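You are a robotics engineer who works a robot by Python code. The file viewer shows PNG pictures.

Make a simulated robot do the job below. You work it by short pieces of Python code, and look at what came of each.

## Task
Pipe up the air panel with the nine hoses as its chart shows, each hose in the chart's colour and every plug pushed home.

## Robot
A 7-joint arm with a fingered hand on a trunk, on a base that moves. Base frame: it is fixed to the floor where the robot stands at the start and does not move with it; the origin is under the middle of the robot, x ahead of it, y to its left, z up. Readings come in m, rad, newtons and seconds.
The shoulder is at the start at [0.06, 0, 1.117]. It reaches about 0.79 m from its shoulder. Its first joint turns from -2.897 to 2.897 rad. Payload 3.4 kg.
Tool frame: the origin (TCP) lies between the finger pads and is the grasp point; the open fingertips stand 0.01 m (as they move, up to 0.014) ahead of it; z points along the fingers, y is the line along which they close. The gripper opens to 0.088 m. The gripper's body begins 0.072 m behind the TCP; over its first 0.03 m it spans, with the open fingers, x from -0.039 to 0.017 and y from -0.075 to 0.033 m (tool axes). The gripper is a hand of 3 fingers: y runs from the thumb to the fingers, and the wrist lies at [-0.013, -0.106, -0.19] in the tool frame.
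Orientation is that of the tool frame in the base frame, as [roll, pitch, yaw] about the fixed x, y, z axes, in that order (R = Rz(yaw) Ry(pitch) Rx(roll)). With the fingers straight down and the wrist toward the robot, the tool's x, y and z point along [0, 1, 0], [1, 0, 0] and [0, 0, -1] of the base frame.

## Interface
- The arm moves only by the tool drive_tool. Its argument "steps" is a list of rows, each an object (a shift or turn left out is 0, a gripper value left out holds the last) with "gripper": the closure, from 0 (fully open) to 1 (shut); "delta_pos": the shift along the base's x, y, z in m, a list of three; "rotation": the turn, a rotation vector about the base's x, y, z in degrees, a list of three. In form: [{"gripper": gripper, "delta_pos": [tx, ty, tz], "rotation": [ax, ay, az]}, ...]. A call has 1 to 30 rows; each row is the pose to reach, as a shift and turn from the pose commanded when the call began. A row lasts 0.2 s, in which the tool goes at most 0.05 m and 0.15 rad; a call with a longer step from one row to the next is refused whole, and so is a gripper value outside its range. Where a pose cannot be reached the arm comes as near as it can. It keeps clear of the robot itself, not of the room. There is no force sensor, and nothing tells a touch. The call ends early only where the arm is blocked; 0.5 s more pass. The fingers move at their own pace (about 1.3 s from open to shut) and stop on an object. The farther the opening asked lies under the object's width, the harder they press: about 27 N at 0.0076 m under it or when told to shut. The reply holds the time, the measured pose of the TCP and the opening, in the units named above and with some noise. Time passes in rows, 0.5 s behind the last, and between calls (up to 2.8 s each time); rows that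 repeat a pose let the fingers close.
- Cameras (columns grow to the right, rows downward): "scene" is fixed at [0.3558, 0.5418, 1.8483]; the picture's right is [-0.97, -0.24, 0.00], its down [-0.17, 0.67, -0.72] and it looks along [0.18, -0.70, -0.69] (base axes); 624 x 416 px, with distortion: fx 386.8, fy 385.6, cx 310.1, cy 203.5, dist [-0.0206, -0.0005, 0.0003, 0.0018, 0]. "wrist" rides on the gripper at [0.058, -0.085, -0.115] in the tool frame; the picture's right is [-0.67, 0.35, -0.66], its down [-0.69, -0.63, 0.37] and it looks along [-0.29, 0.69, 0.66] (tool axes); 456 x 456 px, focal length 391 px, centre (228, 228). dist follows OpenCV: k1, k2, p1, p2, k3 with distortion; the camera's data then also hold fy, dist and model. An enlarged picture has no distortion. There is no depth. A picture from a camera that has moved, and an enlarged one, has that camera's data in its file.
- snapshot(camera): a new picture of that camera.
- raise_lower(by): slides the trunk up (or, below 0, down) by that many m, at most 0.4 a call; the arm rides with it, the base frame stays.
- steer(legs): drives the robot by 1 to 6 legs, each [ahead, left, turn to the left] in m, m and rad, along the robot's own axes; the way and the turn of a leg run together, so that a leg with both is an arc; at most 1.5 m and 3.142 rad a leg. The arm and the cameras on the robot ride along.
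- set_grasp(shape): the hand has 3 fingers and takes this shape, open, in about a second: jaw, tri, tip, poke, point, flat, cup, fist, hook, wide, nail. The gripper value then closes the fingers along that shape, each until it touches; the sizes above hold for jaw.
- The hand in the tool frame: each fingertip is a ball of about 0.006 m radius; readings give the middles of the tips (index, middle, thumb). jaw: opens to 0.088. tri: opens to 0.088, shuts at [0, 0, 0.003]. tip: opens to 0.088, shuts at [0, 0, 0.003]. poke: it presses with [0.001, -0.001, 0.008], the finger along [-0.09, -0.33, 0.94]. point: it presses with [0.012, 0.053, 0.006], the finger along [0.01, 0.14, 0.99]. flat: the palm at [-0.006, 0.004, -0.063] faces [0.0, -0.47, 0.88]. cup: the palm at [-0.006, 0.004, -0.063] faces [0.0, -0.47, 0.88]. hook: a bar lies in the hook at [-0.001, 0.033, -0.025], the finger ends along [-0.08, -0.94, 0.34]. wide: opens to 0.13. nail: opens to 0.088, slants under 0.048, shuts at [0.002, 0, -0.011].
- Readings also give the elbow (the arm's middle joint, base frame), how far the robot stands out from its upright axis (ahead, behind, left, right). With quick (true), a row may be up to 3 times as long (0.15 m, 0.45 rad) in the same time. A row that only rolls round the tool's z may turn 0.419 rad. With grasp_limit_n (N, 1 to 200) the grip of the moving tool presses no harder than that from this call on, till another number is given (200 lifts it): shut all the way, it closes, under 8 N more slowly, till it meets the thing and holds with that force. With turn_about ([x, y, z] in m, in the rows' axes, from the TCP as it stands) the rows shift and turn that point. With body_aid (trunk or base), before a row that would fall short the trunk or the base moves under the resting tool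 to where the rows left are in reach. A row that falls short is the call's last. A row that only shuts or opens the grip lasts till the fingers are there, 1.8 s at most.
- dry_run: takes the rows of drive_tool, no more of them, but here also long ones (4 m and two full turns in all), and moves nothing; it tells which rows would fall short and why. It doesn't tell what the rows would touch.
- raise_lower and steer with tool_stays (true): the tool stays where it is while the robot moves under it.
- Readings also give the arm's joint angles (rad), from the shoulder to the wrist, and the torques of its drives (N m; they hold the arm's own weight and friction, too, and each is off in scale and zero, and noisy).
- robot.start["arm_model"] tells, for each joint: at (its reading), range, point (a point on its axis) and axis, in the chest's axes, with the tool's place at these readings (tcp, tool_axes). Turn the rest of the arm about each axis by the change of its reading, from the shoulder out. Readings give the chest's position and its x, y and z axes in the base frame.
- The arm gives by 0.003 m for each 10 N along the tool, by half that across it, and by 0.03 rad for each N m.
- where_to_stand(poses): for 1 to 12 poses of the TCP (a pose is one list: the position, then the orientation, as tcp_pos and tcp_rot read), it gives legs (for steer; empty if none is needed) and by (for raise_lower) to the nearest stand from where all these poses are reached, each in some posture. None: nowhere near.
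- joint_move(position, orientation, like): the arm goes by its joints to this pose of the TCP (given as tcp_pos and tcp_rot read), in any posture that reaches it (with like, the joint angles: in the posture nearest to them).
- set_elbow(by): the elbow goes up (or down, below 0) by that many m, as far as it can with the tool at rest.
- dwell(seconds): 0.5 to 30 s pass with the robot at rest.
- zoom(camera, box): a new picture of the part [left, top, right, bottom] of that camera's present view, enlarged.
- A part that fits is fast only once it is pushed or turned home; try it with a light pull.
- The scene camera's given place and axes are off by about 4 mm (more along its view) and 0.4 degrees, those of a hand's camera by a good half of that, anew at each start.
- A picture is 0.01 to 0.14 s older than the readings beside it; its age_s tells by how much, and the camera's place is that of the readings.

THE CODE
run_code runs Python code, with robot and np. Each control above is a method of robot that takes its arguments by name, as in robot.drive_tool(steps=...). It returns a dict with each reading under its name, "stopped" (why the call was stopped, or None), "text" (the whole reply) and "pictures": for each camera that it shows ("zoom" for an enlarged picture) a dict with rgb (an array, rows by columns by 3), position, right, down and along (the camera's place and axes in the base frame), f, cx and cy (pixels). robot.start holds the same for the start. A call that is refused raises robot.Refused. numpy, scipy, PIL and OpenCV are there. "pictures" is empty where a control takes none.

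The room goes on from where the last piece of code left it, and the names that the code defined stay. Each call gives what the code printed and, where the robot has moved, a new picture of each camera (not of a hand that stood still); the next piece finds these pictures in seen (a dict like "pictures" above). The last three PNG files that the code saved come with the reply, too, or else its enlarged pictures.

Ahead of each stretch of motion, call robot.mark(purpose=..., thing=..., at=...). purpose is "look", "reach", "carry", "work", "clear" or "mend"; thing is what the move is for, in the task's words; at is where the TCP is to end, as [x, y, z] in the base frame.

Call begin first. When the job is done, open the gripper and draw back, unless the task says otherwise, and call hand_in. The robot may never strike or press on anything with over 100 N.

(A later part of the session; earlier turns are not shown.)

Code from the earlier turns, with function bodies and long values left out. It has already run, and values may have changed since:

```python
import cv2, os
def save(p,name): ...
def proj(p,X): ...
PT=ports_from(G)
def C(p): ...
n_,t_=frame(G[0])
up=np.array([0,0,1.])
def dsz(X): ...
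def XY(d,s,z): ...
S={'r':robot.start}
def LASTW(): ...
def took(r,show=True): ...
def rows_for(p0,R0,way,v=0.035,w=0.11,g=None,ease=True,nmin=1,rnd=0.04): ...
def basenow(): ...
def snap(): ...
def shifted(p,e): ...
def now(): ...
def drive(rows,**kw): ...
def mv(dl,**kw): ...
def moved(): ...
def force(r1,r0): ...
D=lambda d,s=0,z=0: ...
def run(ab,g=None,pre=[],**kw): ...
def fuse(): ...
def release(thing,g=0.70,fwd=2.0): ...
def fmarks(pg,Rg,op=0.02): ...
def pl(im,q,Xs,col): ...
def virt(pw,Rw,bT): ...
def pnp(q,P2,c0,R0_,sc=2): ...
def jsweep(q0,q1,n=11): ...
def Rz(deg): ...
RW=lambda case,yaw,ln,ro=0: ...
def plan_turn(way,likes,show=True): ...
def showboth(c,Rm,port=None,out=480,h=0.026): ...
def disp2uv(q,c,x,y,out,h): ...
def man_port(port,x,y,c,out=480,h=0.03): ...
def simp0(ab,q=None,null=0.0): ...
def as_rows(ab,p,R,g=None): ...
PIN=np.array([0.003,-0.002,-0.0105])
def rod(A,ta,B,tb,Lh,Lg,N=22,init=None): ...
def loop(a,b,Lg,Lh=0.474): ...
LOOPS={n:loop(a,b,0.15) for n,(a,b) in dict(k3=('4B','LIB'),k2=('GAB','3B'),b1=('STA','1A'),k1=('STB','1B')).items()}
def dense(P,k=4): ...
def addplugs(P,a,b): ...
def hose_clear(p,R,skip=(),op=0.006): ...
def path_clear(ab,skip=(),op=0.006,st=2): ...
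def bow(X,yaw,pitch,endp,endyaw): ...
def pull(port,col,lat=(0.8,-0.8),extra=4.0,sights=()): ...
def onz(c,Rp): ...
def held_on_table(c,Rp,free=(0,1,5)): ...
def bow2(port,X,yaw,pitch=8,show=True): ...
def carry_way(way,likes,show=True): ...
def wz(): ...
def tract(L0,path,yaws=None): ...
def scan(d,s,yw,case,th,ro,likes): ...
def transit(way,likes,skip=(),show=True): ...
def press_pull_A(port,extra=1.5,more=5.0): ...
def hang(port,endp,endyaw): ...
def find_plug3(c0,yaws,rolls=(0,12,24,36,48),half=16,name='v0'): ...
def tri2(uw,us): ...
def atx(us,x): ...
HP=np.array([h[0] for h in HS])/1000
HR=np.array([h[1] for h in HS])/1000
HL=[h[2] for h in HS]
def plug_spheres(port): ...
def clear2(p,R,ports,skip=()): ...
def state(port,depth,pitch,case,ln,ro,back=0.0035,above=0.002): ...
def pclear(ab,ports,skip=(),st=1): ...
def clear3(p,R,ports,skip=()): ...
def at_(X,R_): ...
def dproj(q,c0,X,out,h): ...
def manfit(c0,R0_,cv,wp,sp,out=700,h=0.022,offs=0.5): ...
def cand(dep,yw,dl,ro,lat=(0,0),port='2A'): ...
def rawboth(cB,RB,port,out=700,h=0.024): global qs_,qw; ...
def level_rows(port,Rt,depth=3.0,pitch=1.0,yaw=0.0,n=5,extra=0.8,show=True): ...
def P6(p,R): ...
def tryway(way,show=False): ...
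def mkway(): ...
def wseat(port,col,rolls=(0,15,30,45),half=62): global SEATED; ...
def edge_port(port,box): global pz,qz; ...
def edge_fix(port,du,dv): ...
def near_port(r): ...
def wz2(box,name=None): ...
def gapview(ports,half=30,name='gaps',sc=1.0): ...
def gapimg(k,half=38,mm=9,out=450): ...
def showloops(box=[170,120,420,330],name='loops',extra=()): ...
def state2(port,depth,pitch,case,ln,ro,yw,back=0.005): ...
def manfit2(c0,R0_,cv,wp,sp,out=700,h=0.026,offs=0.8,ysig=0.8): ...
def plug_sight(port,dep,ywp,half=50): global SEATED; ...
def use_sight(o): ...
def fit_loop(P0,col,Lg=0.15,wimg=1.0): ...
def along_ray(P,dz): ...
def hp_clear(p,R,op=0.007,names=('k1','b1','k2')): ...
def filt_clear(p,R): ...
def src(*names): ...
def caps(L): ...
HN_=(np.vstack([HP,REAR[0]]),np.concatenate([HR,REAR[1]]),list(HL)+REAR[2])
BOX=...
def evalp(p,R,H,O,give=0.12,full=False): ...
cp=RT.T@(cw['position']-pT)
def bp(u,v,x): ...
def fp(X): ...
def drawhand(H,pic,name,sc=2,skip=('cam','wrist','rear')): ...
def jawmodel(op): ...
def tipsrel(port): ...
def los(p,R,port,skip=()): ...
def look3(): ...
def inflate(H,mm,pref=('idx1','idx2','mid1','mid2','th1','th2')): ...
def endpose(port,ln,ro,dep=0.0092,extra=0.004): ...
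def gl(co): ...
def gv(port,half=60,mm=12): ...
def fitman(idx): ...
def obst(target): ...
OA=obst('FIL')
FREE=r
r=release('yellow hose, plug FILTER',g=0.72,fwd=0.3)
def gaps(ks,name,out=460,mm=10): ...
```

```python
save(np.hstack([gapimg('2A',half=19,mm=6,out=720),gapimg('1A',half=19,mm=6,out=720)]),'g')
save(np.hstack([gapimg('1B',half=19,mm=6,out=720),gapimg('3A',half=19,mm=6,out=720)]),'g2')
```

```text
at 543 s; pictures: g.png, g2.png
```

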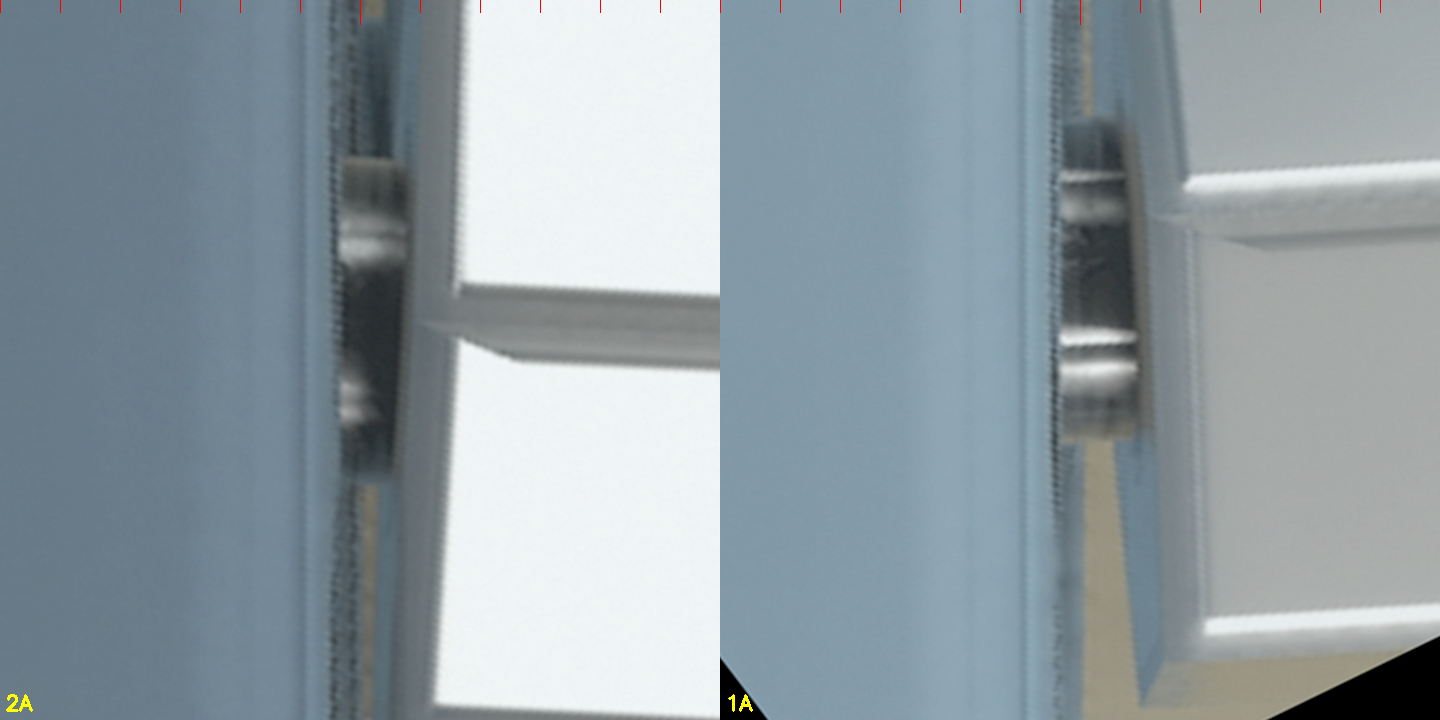

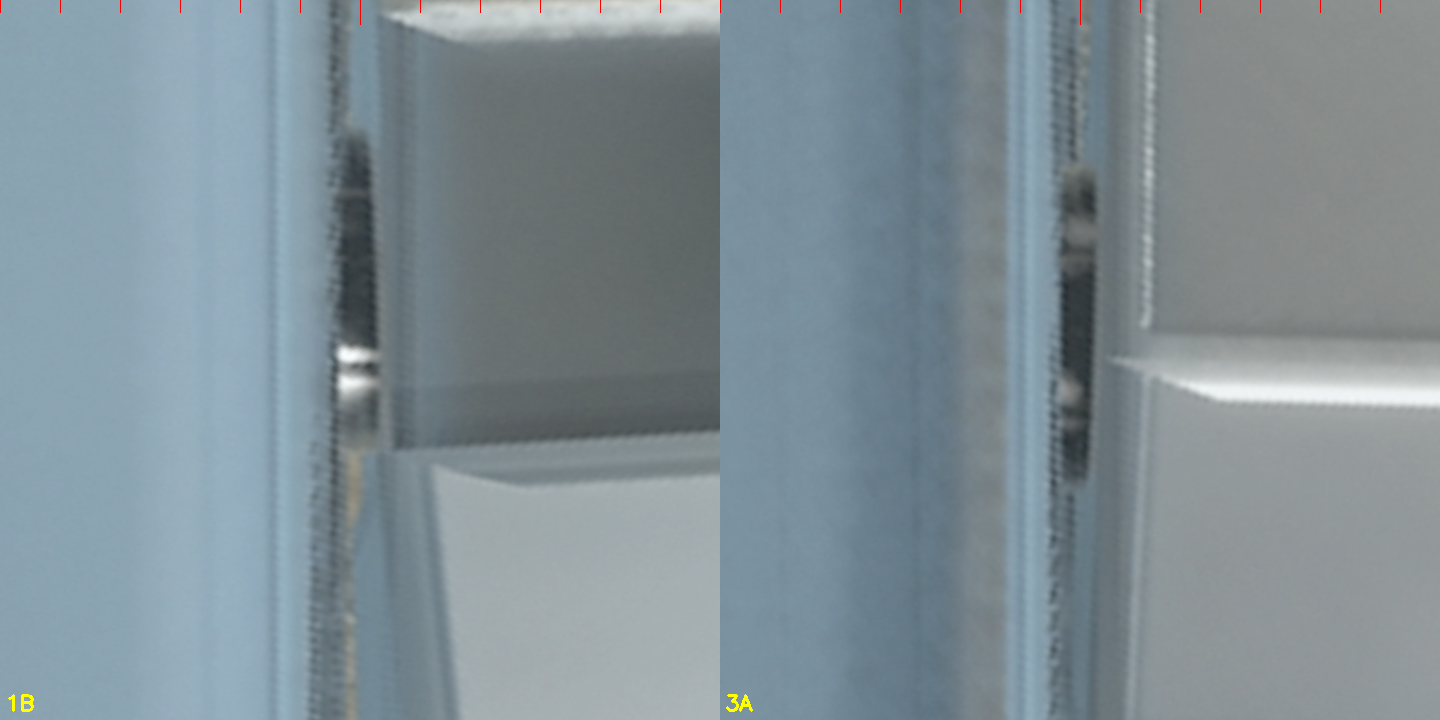

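```python
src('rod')
A=dsz(PT['IN'])+[-0.0325,0,-0.001]; B=dsz(PT['FIL'])+[-0.0325,0,-0.001]
u_=np.linspace(0,np.pi,80); e1=(B-A)/2; mid=(A+B)/2
for dep in (0.115,):
    P=mid-np.outer(np.cos(u_),e1)+np.outer(np.sin(u_)**0.75,[-dep,0,-0.012]); print(np.linalg.norm(np.diff(P,axis=0),axis=1).sum())
LOOPS['y']=np.vstack([dsz(PT['IN'])+np.outer(np.arange(0,0.032,0.005),[-1,0,-0.03]),P,dsz(PT['FIL'])+np.outer(np.arange(0,0.032,0.005)[::-1],[-1,0,-0.03])])
showloops(box=[230,150,370,270])
im=cv2.resize(np.asarray(LASTW()['rgb']).astype(np.uint8),None,fx=2,fy=2,interpolation=cv2.INTER_CUBIC); qq=C(shifted(LASTW(),S['e']))
for P_ in LOOPS.values():
    for u,v in proj(qq,np.array([XY(*a) for a in P_[::2]])):
        if 0<u<456 and 0<v<456: cv2.circle(im,(int(u*2),int(v*2)),2,(255,0,0),-1)
save(im,'w')
```

```text
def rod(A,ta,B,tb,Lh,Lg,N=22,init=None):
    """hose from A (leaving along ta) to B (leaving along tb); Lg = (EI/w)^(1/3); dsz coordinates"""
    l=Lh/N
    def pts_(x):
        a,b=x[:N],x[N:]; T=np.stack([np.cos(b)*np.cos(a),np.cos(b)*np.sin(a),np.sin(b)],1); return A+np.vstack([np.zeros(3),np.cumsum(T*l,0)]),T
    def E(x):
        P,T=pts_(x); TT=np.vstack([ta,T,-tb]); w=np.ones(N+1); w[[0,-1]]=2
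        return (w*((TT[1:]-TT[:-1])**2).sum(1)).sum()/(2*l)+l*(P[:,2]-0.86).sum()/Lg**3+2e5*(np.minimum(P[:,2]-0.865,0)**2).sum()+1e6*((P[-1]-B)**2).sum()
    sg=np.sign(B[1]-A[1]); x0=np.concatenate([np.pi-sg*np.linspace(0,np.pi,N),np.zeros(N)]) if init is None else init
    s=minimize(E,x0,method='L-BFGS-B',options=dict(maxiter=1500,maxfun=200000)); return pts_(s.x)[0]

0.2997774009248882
at 543 s; pictures: loops.png, w.png
```

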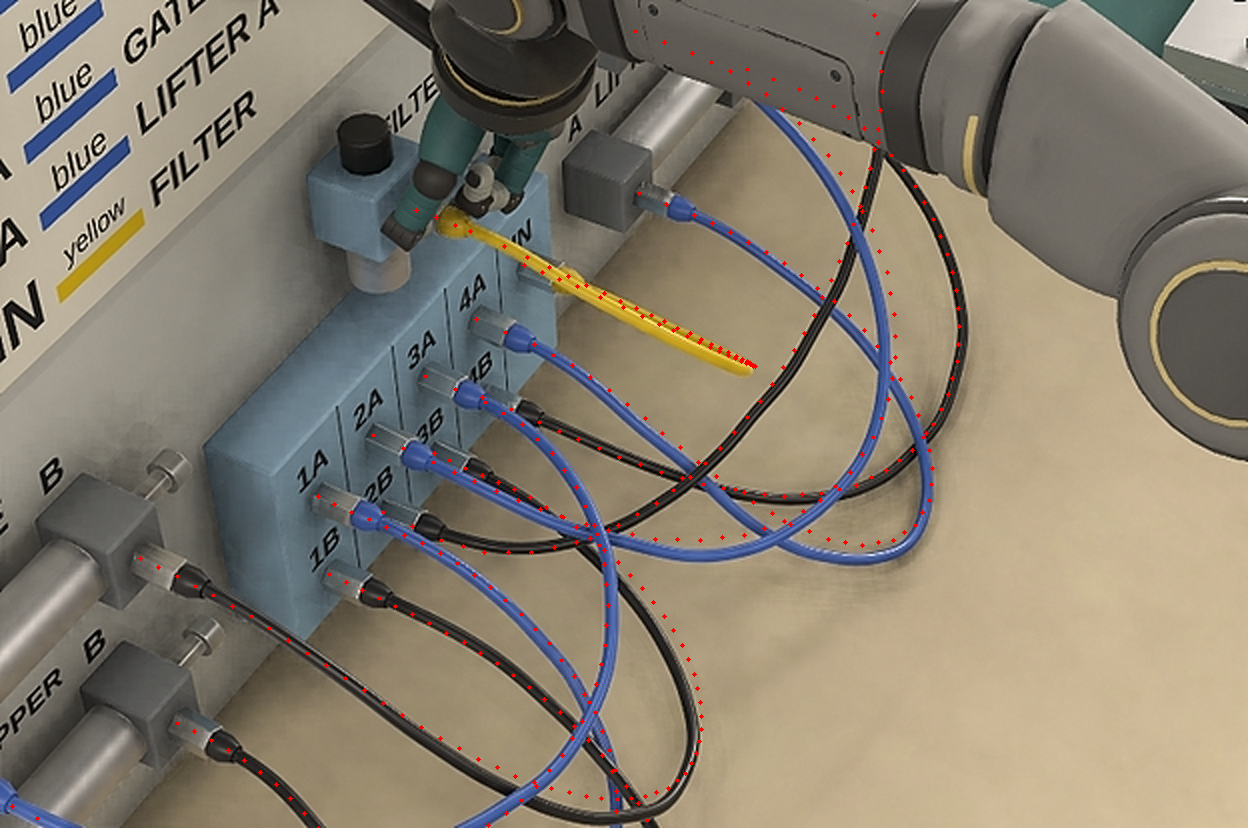

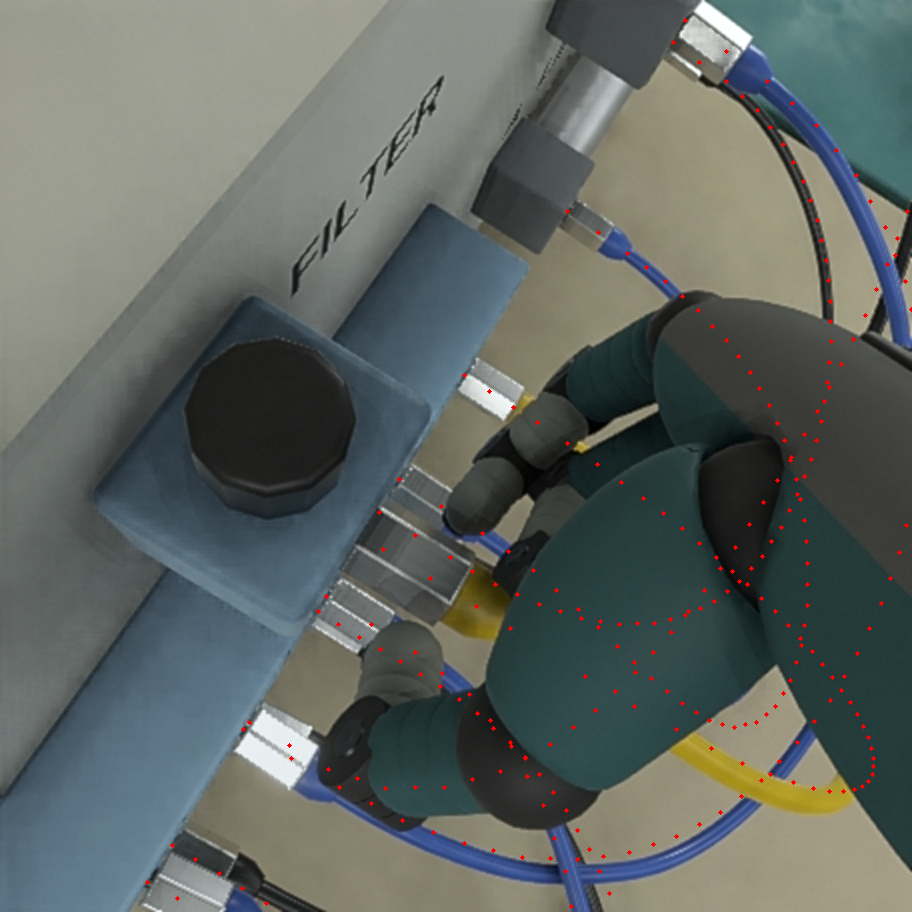

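```python
def obst(target):
    P_=[];R_=[];N_=[];W_=[]
    for k in PT:
        if k==target: continue
        a,b=plug_spheres(k); P_+=list(a); R_+=list(b); N_+=[k]*len(b); W_+=[0]*len(b)
    for k,P in LOOPS.items():
        sl=np.concatenate([[0],np.cumsum(np.linalg.norm(np.diff(P,axis=0),axis=1))]); ss=np.arange(0.033,sl[-1]-0.033,0.003)
        Q=np.stack([np.interp(ss,sl,P[:,j]) for j in range(3)],1); P_+=list(Q); R_+=[0.003]*len(Q); N_+=[k]*len(Q); W_+=list(np.minimum(ss,sl[-1]-ss)-0.033)
    return np.array(P_),np.array(R_),N_,np.array(W_)
BOX['gate']=([0.754,0.077,0.92],[0.79,0.24,1.073]); BOX['rod']=([0.762,0.035,1.04],[0.782,0.08,1.062]); BOX['rod2']=([0.762,0.035,0.935],[0.782,0.08,0.957])
def tipmodel(op):
    H=inflate(jawmodel(op),2); k=np.array([not l.startswith('mid') for l in H[2]]); m=np.array([l.startswith('mid') for l in HL])
    return (np.vstack([H[0][k],HP[m]]),np.concatenate([H[1][k],HR[m]]),list(np.array(H[2])[k])+list(np.array(HL)[m]))
def nailmodel(op):
    H=HN_[0].copy(); d=(op-10)/2000
    for i,l in enumerate(HN_[2]):
        if l=='idx0': H[i,1]+=d*0.9
        if l=='idx1': H[i,1]+=d*0.5
        if l=='th0': H[i,1]-=d*0.8
        if l=='th1': H[i,1]-=d*0.5
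    return (H,HN_[1],HN_[2])
TP=np.array([0.002,0,0.003]); b=basenow(); q0=np.array(S['r']['joint angles'])
for port in ('2A','1A'):
  O_=obst(port)
  for nm,H,pin in (('tip',tipmodel(24),TP),('nail',nailmodel(24),PIN)):
    res_=[]
    for ln in (20,25,30,36):
        for ro in range(-24,41,6):
            R=RW('A',0,ln,ro); e=min(evalp(PT[port]-n_*bk-up*0.001-R@pin,R,H,O_,give=0.05) for bk in (0.016,0.011)); res_.append((e,ln,ro))
    res_.sort(reverse=True)
    for e,ln,ro in res_[:1]+[x for x in res_ if x[1]==20][:2]+[x for x in res_ if x[1]==25][:2]:
        R=RW('A',0,ln,ro); p_=PT[port]-n_*0.012-up*0.001-R@pin; print(port,nm,ln,ro,round(e*1000,1),'cam',np.round(dsz(p_+R@cp),3),{k:v[:2] for k,v in evalp(p_,R,H,O_,full=True)[1].items()})
```

```text
2A tip 36 0 2.4 cam [0.715 0.027 1.11 ] {'block': (3.4, np.str_('idx0')), '3A': (3.1, np.str_('idx1')), '1A': (4.9, np.str_('th1'))}
2A tip 20 0 1.9 cam [0.751 0.027 1.113] {'block': (2.9, np.str_('idx0')), 'filter': (12.6, np.str_('idx2')), '3A': (3.4, np.str_('idx1')), '1A': (5.8, np.str_('th1'))}
2A tip 20 -6 1.9 cam [0.751 0.04  1.103] {'block': (2.9, np.str_('idx0')), 'filter': (11.3, np.str_('idx2')), '3A': (6.2, np.str_('idx1')), '1A': (3.8, np.str_('th1'))}
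2A tip 25 -6 2.1 cam [0.74  0.04  1.103] {'block': (3.1, np.str_('idx0')), 'filter': (13.8, np.str_('idx1')), '3A': (6.2, np.str_('idx1')), '1A': (3.6, np.str_('th1'))}
2A tip 25 0 2.1 cam [0.74  0.027 1.113] {'block': (3.1, np.str_('idx0')), '3A': (3.3, np.str_('idx1')), '1A': (5.6, np.str_('th1'))}
2A nail 20 0 -4.2 cam [0.755 0.025 1.1  ] {'block': (6.7, 'idx0'), 'b2': (11.6, 'idx1'), 'b1': (10.0, 'th1'), '3A': (-3.0, 'idx1'), 'b4': (6.6, 'mid0'), '1A': (-4.2, 'th0')}
2A nail 20 0 -4.2 cam [0.755 0.025 1.1  ] {'block': (6.7, 'idx0'), 'b2': (11.6, 'idx1'), 'b1': (10.0, 'th1'), '3A': (-3.0, 'idx1'), 'b4': (6.6, 'mid0'), '1A': (-4.2, 'th0')}
2A nail 20 -6 -4.4 cam [0.755 0.036 1.09 ] {'block': (6.7, 'idx0'), 'b1': (7.5, 'th1'), '3A': (-0.6, 'idx0'), 'b4': (6.6, 'mid0'), '1A': (-4.4, 'th0')}
2A nail 25 0 -4.3 cam [0.744 0.025 1.1  ] {'block': (6.7, 'idx0'), 'b2': (10.6, 'idx1'), 'b1': (9.0, 'th1'), '3A': (-3.2, 'idx1'), 'b4': (4.8, 'mid0'), '1A': (-4.3, 'th0')}
2A nail 25 -6 -4.4 cam [0.744 0.036 1.091] {'block': (6.7, 'idx0'), 'b1': (6.4, 'th1'), '3A': (-0.6, 'idx0'), 'b4': (4.8, 'mid0'), '1A': (-4.3, 'th0')}
1A tip 36 -6 2.4 cam [0.715 0.083 1.1  ] {'block': (3.4, np.str_('idx0')), '2A': (5.9, np.str_('idx1'))}
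1A tip 20 0 1.9 cam [0.751 0.071 1.113] {'block': (2.9, np.str_('idx0')), '2A': (3.4, np.str_('idx1'))}
1A tip 20 -6 1.9 cam [0.751 0.084 1.103] {'block': (2.9, np.str_('idx0')), '2A': (6.2, np.str_('idx1'))}
1A tip 25 -6 2.1 cam [0.74  0.084 1.103] {'block': (3.1, np.str_('idx0')), '2A': (6.2, np.str_('idx1'))}
1A tip 25 -12 2.1 cam [0.74  0.096 1.092] {'block': (3.1, np.str_('idx0')), 'gate': (11.9, np.str_('cam')), '2A': (9.2, np.str_('idx1'))}
1A nail 36 -18 2.1 cam [0.722 0.1   1.067] {'block': (6.7, 'idx0'), 'gate': (14.8, 'cam0'), 'GAB': (4.1, 'cam0'), 'b1': (1.9, 'mid0'), 'k2': (0.9, 'wrist'), '2A': (3.8, 'idx0')}
1A nail 20 -6 -0.5 cam [0.755 0.08  1.09 ] {'block': (6.7, 'idx0'), 'gate': (7.9, 'cam0'), 'b1': (7.5, 'mid1'), '2A': (-0.6, 'idx0')}
1A nail 20 0 -3.1 cam [0.755 0.069 1.1  ] {'block': (6.7, 'idx0'), 'b1': (7.3, 'mid1'), 'b4': (11.6, 'idx1'), '2A': (-3.0, 'idx1')}
1A nail 25 -6 -0.6 cam [0.744 0.08  1.091] {'block': (6.7, 'idx0'), 'gate': (9.7, 'cam0'), 'b1': (5.7, 'mid1'), '2A': (-0.6, 'idx0')}
1A nail 25 -12 -1.3 cam [0.744 0.091 1.08 ] {'block': (6.7, 'idx0'), 'gate': (-0.9, 'cam0'), 'b1': (5.8, 'mid1'), '2A': (1.4, 'idx0')}
at 543 s; pictures: none, as the robot has not moved
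```

```python
p,R=now(); dirn=XY(0,-np.sin(np.radians(24)),np.cos(np.radians(24))); OF=obst('FIL'); O2=obst('2A')
Rq=RW('A',0,20,-2); pq=XY(0.722,-0.028,1.035)
way=[(p+dirn*0.022-n_*0.006,R),(XY(0.722,-0.092,1.118),RW('A',0,20,16)),(XY(0.716,-0.035,1.105),RW('A',0,20,4)),(XY(0.719,-0.026,1.07),Rq),(pq,Rq)]
rows,ab=rows_for(p,R,way,v=0.032,w=0.12,rnd=0.02); print(len(ab))
for a,B in ab: print(np.round(dsz(a),3),evalp(a,B,nailmodel(26),OA if False else obst('none'),give=0,full=True))
simp0(ab); print(evalp(pq,Rq,tipmodel(88),obst('none'),give=0,full=True))
p2A=PT['2A']-n_*0.0155-up*0.001-Rq@TP
for f,op in ((0.2,75),(0.4,60),(0.6,45),(0.8,30),(1,22)):
    a=pq+(p2A+up*0.026-n_*0.004-pq)*f; print(np.round(dsz(a),3),evalp(a,Rq,tipmodel(op),obst('none'),give=0,full=True))
```

```text
8
[ 0.737 -0.104  1.086] (np.float64(7.9), {'filter': (11.7, 'idx0'), 'FIL': (7.9, 'idx0', 0.0)})
[ 0.73  -0.102  1.104] (np.float64(16.7), {})
[ 0.722 -0.085  1.116] (np.float64(25.4), {})
[ 0.718 -0.058  1.11 ] (np.float64(24.0), {})
[ 0.717 -0.034  1.099] (np.float64(33.3), {})
[ 0.719 -0.027  1.071] (np.float64(24.9), {})
[ 0.721 -0.027  1.047] (np.float64(23.2), {})
[ 0.722 -0.028  1.035] (np.float64(27.3), {})
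sim end [-0.    0.77  0.18  1.17 -0.95  1.16  2.19] err 0.0002 elbow [0.346 0.033 1.281] min|J6| 1.16 margin [2.5  1.19 2.18 0.73 1.91 0.75 0.82]
(np.float64(16.0), {})
[ 0.724 -0.034  1.03 ] (np.float64(15.7), {})
[ 0.726 -0.04   1.025] (np.float64(15.0), {})
[ 0.728 -0.046  1.02 ] (np.float64(12.3), {})
[ 0.729 -0.052  1.015] (np.float64(7.9), {'block': (12.4, np.str_('idx0')), 'filter': (14.0, np.str_('idx0')), 'y': (7.9, np.str_('palmA'), 10.0), 'FIL': (9.4, np.str_('idx2'), 0.0)})
[ 0.731 -0.058  1.01 ] (np.float64(4.5), {'block': (10.4, np.str_('idx0')), 'filter': (12.1, np.str_('idx1')), 'y': (4.5, np.str_('palmA'), 10.0), 'FIL': (6.0, np.str_('palmA'), 0.0)})
at 543 s; pictures: none, as the robot has not moved
```

```python
Rq=RW('A',0,20,-5); pq=XY(0.722,-0.028,1.033)
way=[(p+dirn*0.022-n_*0.006,R),(XY(0.722,-0.092,1.118),RW('A',0,20,16)),(XY(0.716,-0.035,1.105),RW('A',0,20,3)),(XY(0.719,-0.026,1.07),Rq),(pq,Rq)]
rows,ab=rows_for(p,R,way,v=0.03,w=0.12,rnd=0.02); ON=obst('none')
print([round(evalp(a,B,nailmodel(26),ON,give=0)*1000) for a,B in ab],evalp(pq,Rq,tipmodel(88),ON,give=0,full=True))
p2A=PT['2A']-n_*0.0155-up*0.001-Rq@TP
robot.mark(purpose='reach',thing='blue hose, plug 2A',at=[float(a) for a in p2A])
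r=run(ab,g=0.72)
r=robot.set_grasp(shape='tip'); took(r); snap(); S['e']=np.zeros(6); print(r['fingertips'])
p,R=now(); pe=XY(0.729,-0.046,1.014); ab=[(p+(pe-p)*f,Rq) for f in (0.1,0.28,0.5,0.75,1.0)]
print([round(evalp(a,B,tipmodel(op),ON,give=0)*1000) for (a,B),op in zip(ab,(80,65,50,35,24))])
r=run(ab,g=0.75); fuse(); print(r['fingertips'])
drawhand(tipmodel(22),shifted(LASTW(),S['e']),'hw',skip=('cam','wrist','rear','palmA','palmB'))
```

```text
[8, 17, 25, 25, 34, 26, 24, 28] (np.float64(17.0), {})
t 545.1 stopped None tcp dsz [ 0.7234 -0.0291  1.0329] open 0.0257 q [-0.012, 0.794, 0.188, 1.154, -1.009, 1.182, 2.211] tq [-0.33, -12.69, 0.25, -5.21, -0.53, 0.11, -0.02]
  err mm [ 1.5 -1.1  0.8] [ 1.4 -1.1 -0.1] deg [ 0.  -0.2  0.3]
t 546.0 stopped None tcp dsz [ 0.7234 -0.0294  1.0331] open 0.076 q [-0.01, 0.794, 0.188, 1.154, -1.009, 1.182, 2.211] tq [-0.17, -13.08, 0.34, -5.02, -0.51, 0.07, -0.02]
[[0.0002, 0.0477, 0.002], [-0.007, -0.0035, -0.0397], [0.0014, -0.0479, 0.0024]]
[16, 18, 18, 15, 13]
t 547.7 stopped None tcp dsz [ 0.7264 -0.0454  1.0119] open 0.0194 q [0.005, 0.836, 0.168, 1.15, -1.018, 1.143, 2.222] tq [-0.19, -13.43, 0.35, -4.89, -0.49, 0.05, 0.0]
  err mm [-1.7  0.7 -3.1] [-2.6  0.6 -2.1] deg [-0.1  0.1 -0.3]
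[[0.0009, 0.0116, 0.0038], [-0.007, -0.0035, -0.0397], [0.001, -0.0142, 0.0018]]
at 548 s; pictures: scene, wrist, hw.png
```

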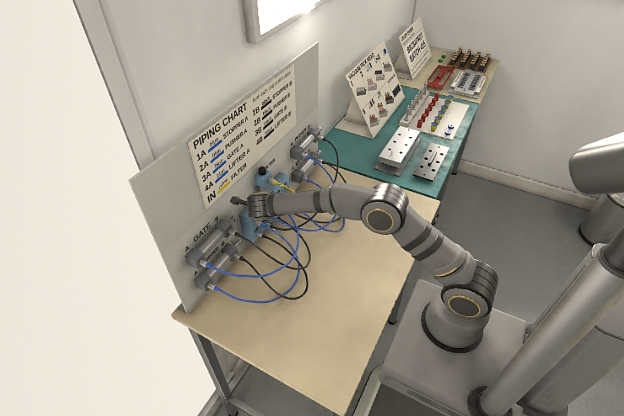

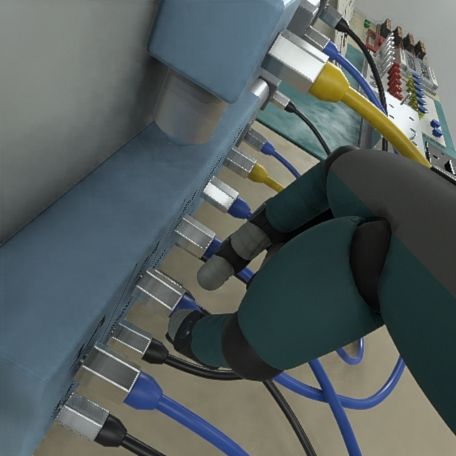

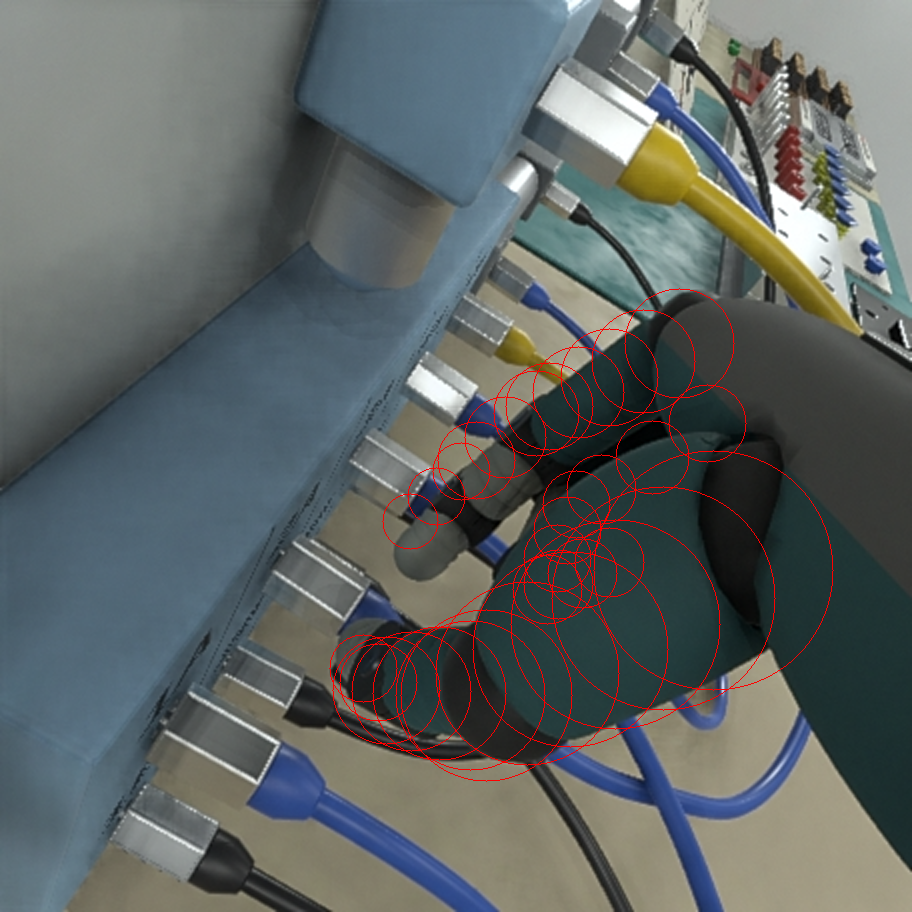

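```python
TP=np.array([0.001,-0.0005,0.0025]); p2A=PT['2A']-n_*0.0145-up*0.001-Rq@TP
p,R=now(); pe=p2A+up*0.016-n_*0.003; ab=[(p+(pe-p)*f+up*h,Rq) for f,h in ((0.2,0.001),(0.55,0.003),(0.85,0.002),(1.0,0))]
print([evalp(a,B,tipmodel(23),ON,give=0,full=True) for a,B in ab[-2:]])
r=run(ab,g=0.715); fuse(); print(r['fingertips']); tips=tipsrel('2A'); print('camera',np.round(dsz(C(LASTW())['position']),4))
gaps(['2A','1A','3A'],'g')
```

```text
[(np.float64(8.5), {'block': (8.5, np.str_('idx0')), 'filter': (10.7, np.str_('idx1')), 'y': (11.6, np.str_('palmA'), 7.0), 'FIL': (11.8, np.str_('palmA'), 0.0)}), (np.float64(7.3), {'block': (7.3, np.str_('idx0')), 'filter': (10.7, np.str_('idx1')), '2A': (9.0, np.str_('th0'), 0.0)})]
t 549.0 stopped None tcp dsz [ 0.7357 -0.0591  1.002 ] open 0.0251 q [0.024, 0.885, 0.157, 1.098, -1.018, 1.121, 2.199] tq [0.12, -13.28, 0.0, -4.75, -0.59, -0.01, 0.02]
  err mm [2.3 0.1 1.4] [ 1.2 -0.3  1.6] deg [-0.1  0.1 -0.1]
[[-0.0002, 0.0181, 0.0029], [-0.007, -0.0035, -0.0397], [-0.0004, -0.0186, 0.0024]]
[[-16.8, -18.7, 17.3], [-37.6, 6.2, 53.0], [-17.1, 17.9, 14.5]]
camera [0.7495 0.0374 1.1217]
2A 151 300 0.168 | 1A 90 395 0.148 | 3A 191 237 0.197 |
at 549 s; pictures: scene, wrist, g.png
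```

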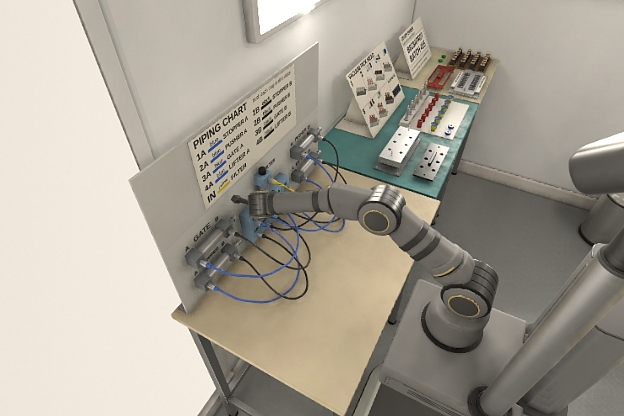

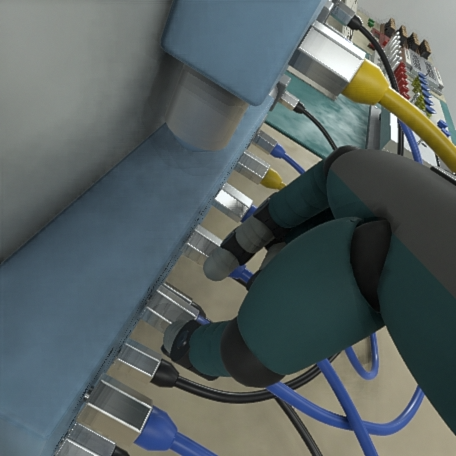

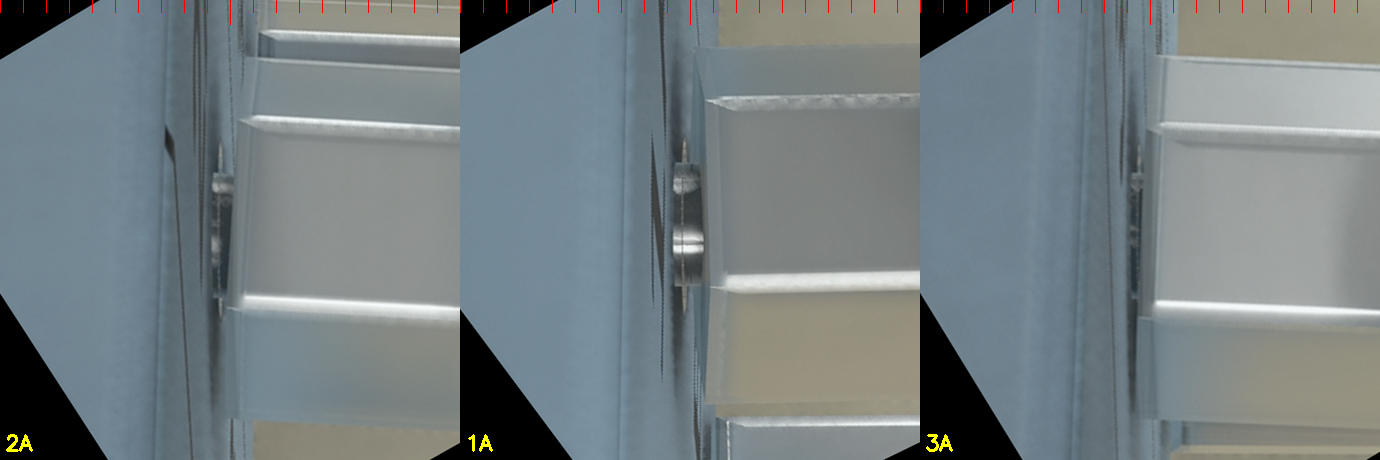

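```python
r=mv([(0.5,0.4,-5),(1.4,0.9,-12),(1.9,1.1,-16.6)]); moved(); fuse(); FREE=r; print(r['fingertips']); tips=tipsrel('2A'); print('camera',np.round(dsz(C(LASTW())['position']),4))
gaps(['2A','1A','3A'],'g')
```

```text
t 550.0 stopped None tcp dsz [ 0.7379 -0.0575  0.9851] open 0.0251 q [0.044, 0.923, 0.197, 1.094, -1.068, 1.112, 2.232] tq [-0.19, -13.39, 0.23, -5.29, -0.5, 0.0, -0.01]
moved fk [  2.7   1.7 -16.9] tcp [  2.3   1.6 -16.9]
[[-0.0002, 0.0181, 0.0029], [-0.007, -0.0035, -0.0397], [-0.0004, -0.0186, 0.0024]]
[[-14.5, -17.3, 1.1], [-35.4, 7.5, 36.8], [-15.0, 19.3, -1.8]]
camera [0.7511 0.0388 1.1058]
2A 168 280 0.156 | 1A 107 376 0.134 | 3A 208 218 0.187 |
at 550 s; pictures: scene, wrist, g.png
```

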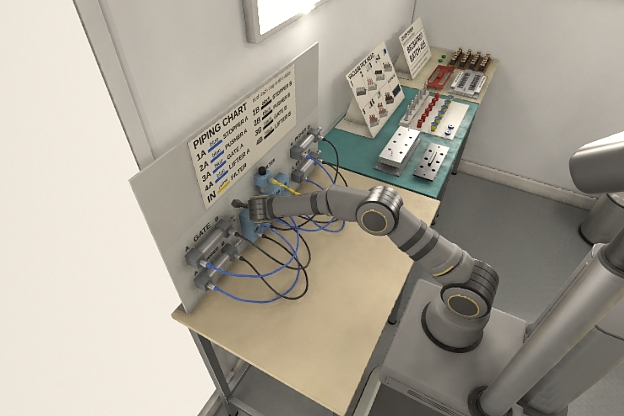

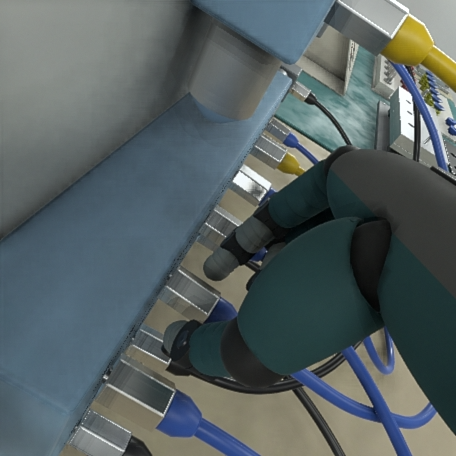

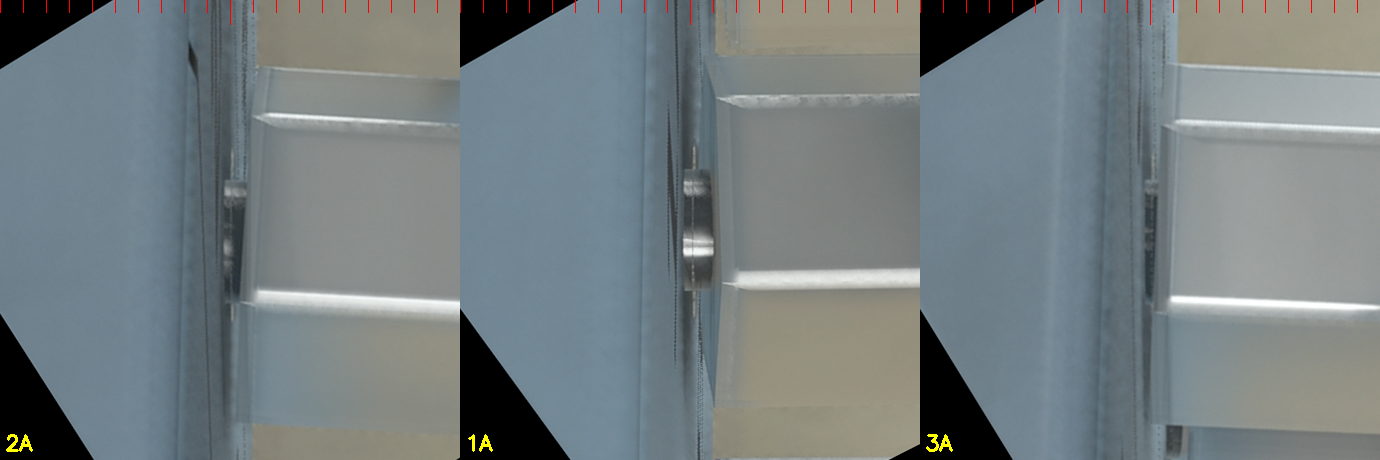

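```python
robot.mark(purpose='work',thing='blue hose, plug 2A',at=[float(a) for a in now()[0]+D(4,0,0)])
r=drive([{'gripper':1.0}],grasp_limit_n=27); fuse(); print(force(r,FREE),r['fingertips']); tips=tipsrel('2A'); save(gapimg('2A',half=42,mm=10,out=460),'g')
```

```text
t 551.6 stopped None tcp dsz [ 0.7377 -0.0578  0.9846] open 0.0078 q [0.044, 0.923, 0.195, 1.094, -1.068, 1.112, 2.232] tq [-0.98, -14.52, 0.93, -5.54, -0.55, -0.23, 0.01]
[0.2 1.4 1.3] [[0.0007, 0.0099, 0.0034], [-0.007, -0.0026, -0.0448], [0.0006, -0.0101, 0.0018]]
[[-13.7, -9.5, -0.3], [-37.3, 6.7, 41.2], [-14.4, 10.5, -0.6]]
at 552 s; pictures: scene, wrist, g.png
```

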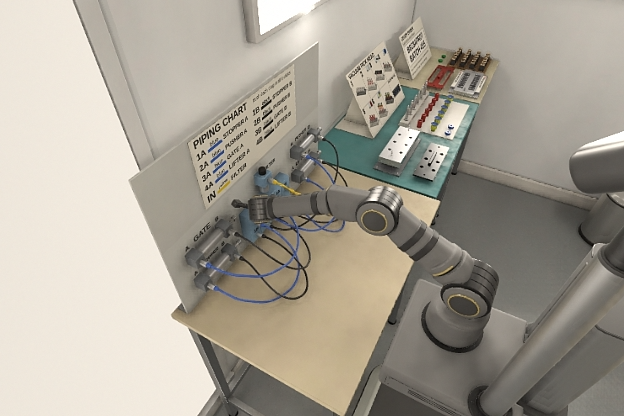

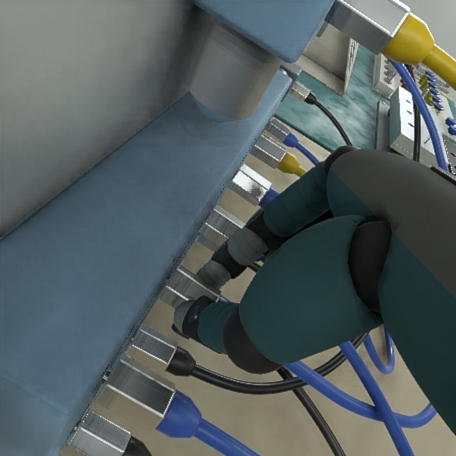

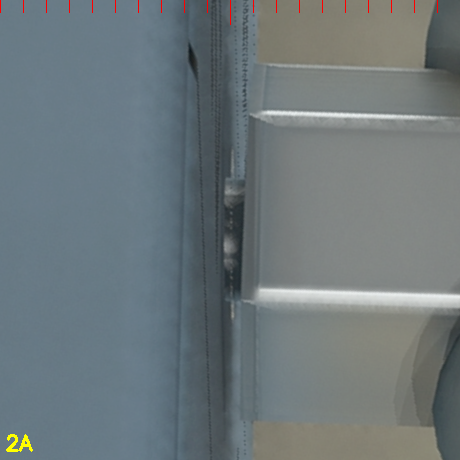

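```python
r=mv([(3,0.4,0),(6,0.8,0.1),(9,1.2,0.2)]); moved(); fuse(); print(force(r,FREE),r['fingertips']); tips=tipsrel('2A'); print('camera',np.round(dsz(C(LASTW())['position']),4)); save(gapimg('2A',half=42,mm=10,out=460),'g')
```

```text
t 552.6 stopped None tcp dsz [ 0.7416 -0.0581  0.9864] open 0.0075 q [0.038, 0.96, 0.197, 1.03, -1.058, 1.134, 2.206] tq [-3.59, -16.46, 2.6, -8.67, -1.18, -2.53, 0.21]
moved fk [ 5.8  1.  -1. ] tcp [ 3.9 -0.2  1.8]
[11.3  4.   2.6] [[-0.0003, 0.0097, 0.0044], [-0.0067, -0.0024, -0.0492], [-0.0029, -0.0095, 0.0006]]
[[-10.3, -9.3, -0.9], [-34.3, 7.1, 46.2], [-14.0, 10.0, 0.1]]
camera [0.7562 0.0387 1.105 ]
at 553 s; pictures: scene, wrist, g.png
```

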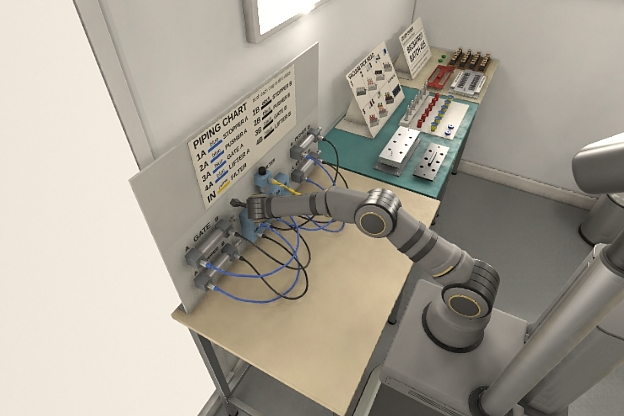

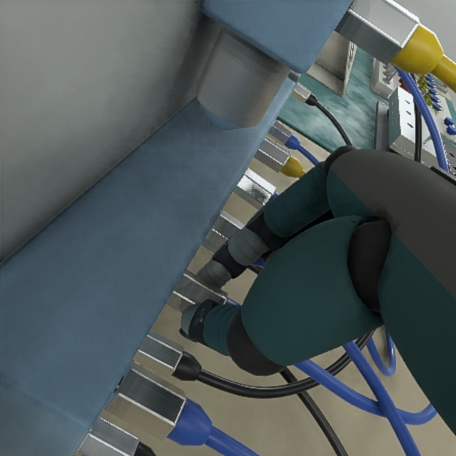

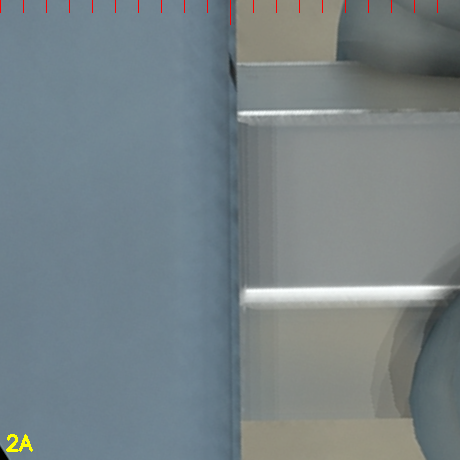

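```python
r=mv([(2.5,0.3,0.1),(2.5,0.3,0.1),(-3,-0.4,0),(-8.8,-1.2,-0.2)]); moved(); fuse(); print(force(r,FREE),r['fingertips']); tips=tipsrel('2A'); print('camera',np.round(dsz(C(LASTW())['position']),4)); save(gapimg('2A',half=42,mm=10,out=460),'g')
```

```text
t 553.7 stopped None tcp dsz [ 0.7392 -0.0585  0.9854] open 0.0074 q [0.038, 0.927, 0.19, 1.089, -1.065, 1.11, 2.232] tq [-1.01, -13.87, 1.29, -4.22, -0.01, 0.22, -0.05]
moved fk [-4.2  2.   0.3] tcp [-2.4 -0.4 -1. ]
[-3.2  2.2  0.2] [[0.0005, 0.01, 0.0038], [-0.0067, -0.0024, -0.0492], [-0.0001, -0.0103, 0.0004]]
[[-12.4, -9.8, -0.6], [-37.3, 6.6, 45.5], [-14.2, 10.7, 0.6]]
camera [0.7518 0.0386 1.1051]
at 554 s; pictures: scene, wrist, g.png
```

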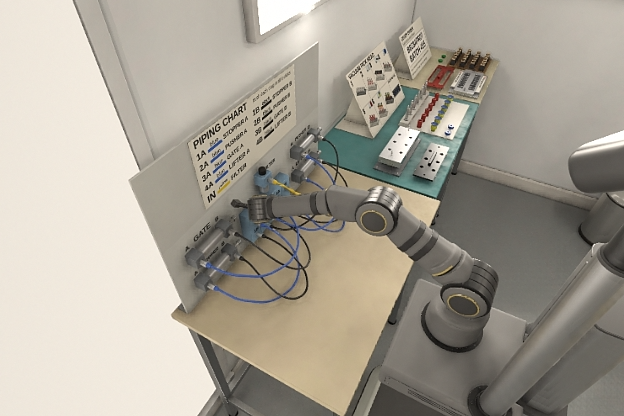

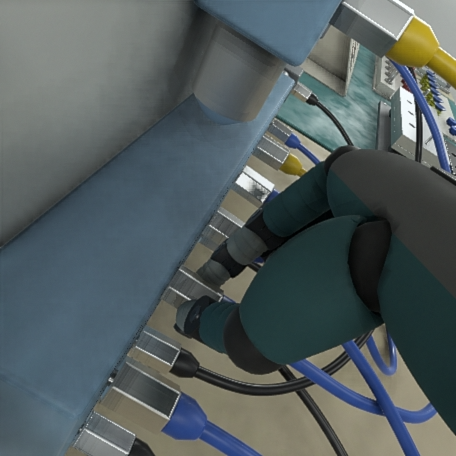

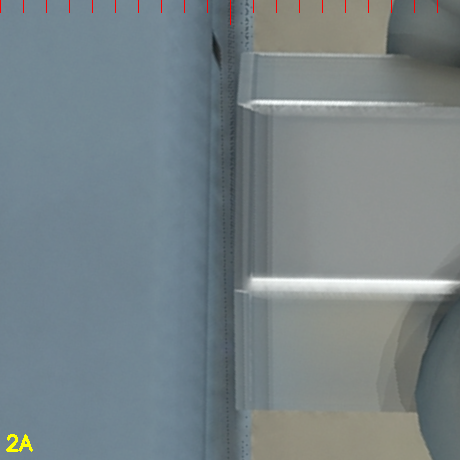

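```python
r=release('blue hose, plug 2A',g=0.715,fwd=0.3); fuse(); print(r['fingertips']); g2=gapimg('2A',half=42,mm=10,out=460)
Rq=RW('A',0,20,-5); p1A=PT['1A']+D(-15.0,-1.4,-1.2)-Rq@TP; p,R=now()
way=[(p+D(-1,0,21),R),((p+p1A)/2+D(-2,0,27),Rq),(p1A+D(-1,0,21),Rq),(p1A,Rq)]
rows,ab=rows_for(p,R,way,v=0.016,w=0.1,rnd=0.006)
print([(round(evalp(a,B,tipmodel(25),ON,give=0)*1000)) for a,B in ab],evalp(p1A+n_*0.005,Rq,tipmodel(14),obst('1A'),give=0,full=True))
robot.mark(purpose='reach',thing='blue hose, plug 1A',at=[float(a) for a in p1A])
r=run(ab[:-1],g=0.715); fuse(); tips=tipsrel('1A'); print('camera',np.round(dsz(C(LASTW())['position']),4))
save(np.hstack([g2,gapimg('2A',half=34,mm=10,out=460),gapimg('1A',half=42,mm=10,out=460)]),'g')
```

```text
t 555.4 stopped None tcp dsz [ 0.7369 -0.0567  0.9845] open 0.0262 q [0.038, 0.925, 0.19, 1.094, -1.063, 1.108, 2.232] tq [-0.1, -13.72, 0.35, -4.94, -0.48, 0.08, 0.01]
[[0.0004, 0.0193, 0.003], [-0.0086, -0.004, -0.0404], [-0.0003, -0.0189, 0.0021]]
[4, 5, 6, 6, 6, 4, 3] (np.float64(-0.2), {'block': (-0.2, np.str_('idx0')), '2A': (7.6, np.str_('idx1'), 0.0)})
t 557.1 stopped None tcp dsz [ 0.739  -0.0166  0.9898] open 0.0262 q [-0.042, 0.935, 0.188, 1.056, -1.04, 1.178, 2.269] tq [-0.02, -13.73, 0.13, -4.7, -0.53, 0.02, 0.03]
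  err mm [ 1.8  0.9 -1. ] [ 2.4 -0.3 -0.5] deg [ 0.1 -0.2 -0.3]
[[-13.7, -20.9, 5.2], [-35.3, 4.5, 40.5], [-14.5, 17.2, 2.5]]
camera [0.7507 0.0804 1.1096]
at 557 s; pictures: scene, wrist, g.png
```

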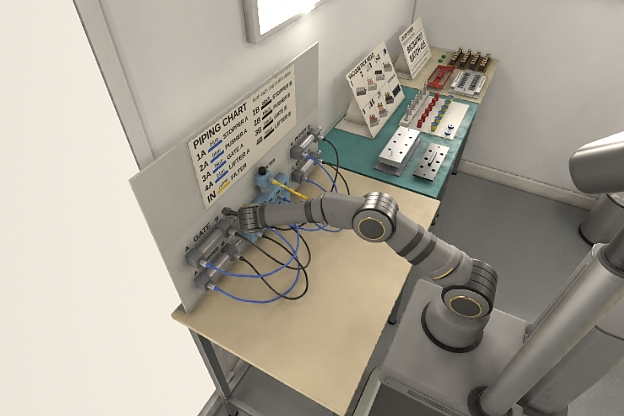

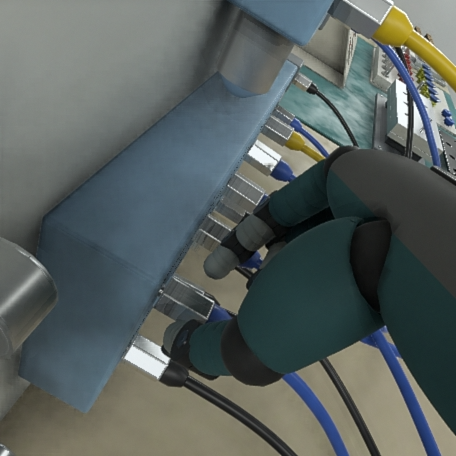

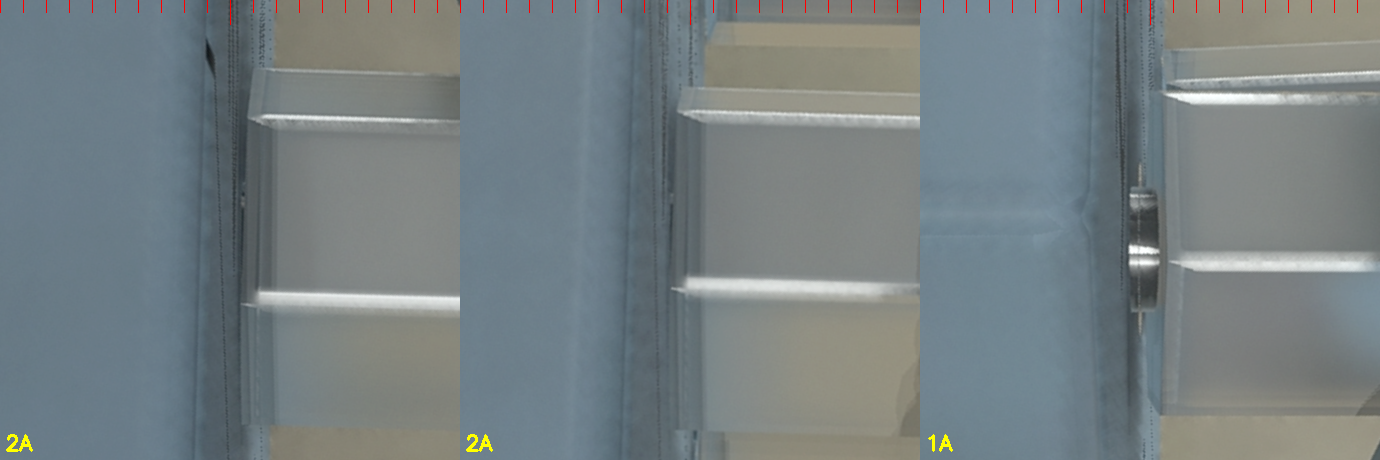

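```python
r=drive([{'delta_pos':D(-0.5,0.8,-4)},{'delta_pos':D(-0.6,1.0,-5.5)}]); moved(); fuse(); FREE=r; tips=tipsrel('1A')
robot.mark(purpose='work',thing='blue hose, plug 1A',at=[float(a) for a in now()[0]+D(4,1,1)])
r=drive([{'gripper':1.0}],grasp_limit_n=27); fuse(); print(force(r,FREE),r['fingertips']); tips=tipsrel('1A'); save(gapimg('1A',half=42,mm=10,out=460),'g')
```

```text
t 557.8 stopped None tcp dsz [ 0.7369 -0.0147  0.9861] open 0.0262 q [-0.045, 0.942, 0.187, 1.058, -1.042, 1.173, 2.278] tq [-0.02, -13.38, 0.32, -5.17, -0.48, 0.1, -0.05]
moved fk [-0.   2.9 -4.5] tcp [-2.1  1.8 -3.7]
[[-15.2, -19.6, 2.0], [-36.9, 5.7, 37.3], [-16.0, 18.5, -0.7]]
t 559.4 stopped None tcp dsz [ 0.7383 -0.0154  0.989 ] open 0.0098 q [-0.047, 0.939, 0.187, 1.056, -1.044, 1.175, 2.278] tq [0.34, -10.08, 0.18, -3.03, 0.22, 0.31, -0.16]
[-1.1 -0.6 -5.3] [[0.0026, 0.007, 0.0019], [-0.0071, -0.0033, -0.0457], [-0.0003, -0.0083, 0.0018]]
[[-12.4, -7.5, 5.6], [-38.1, 6.5, 45.7], [-15.1, 7.7, 3.4]]
at 560 s; pictures: scene, wrist, g.png
```

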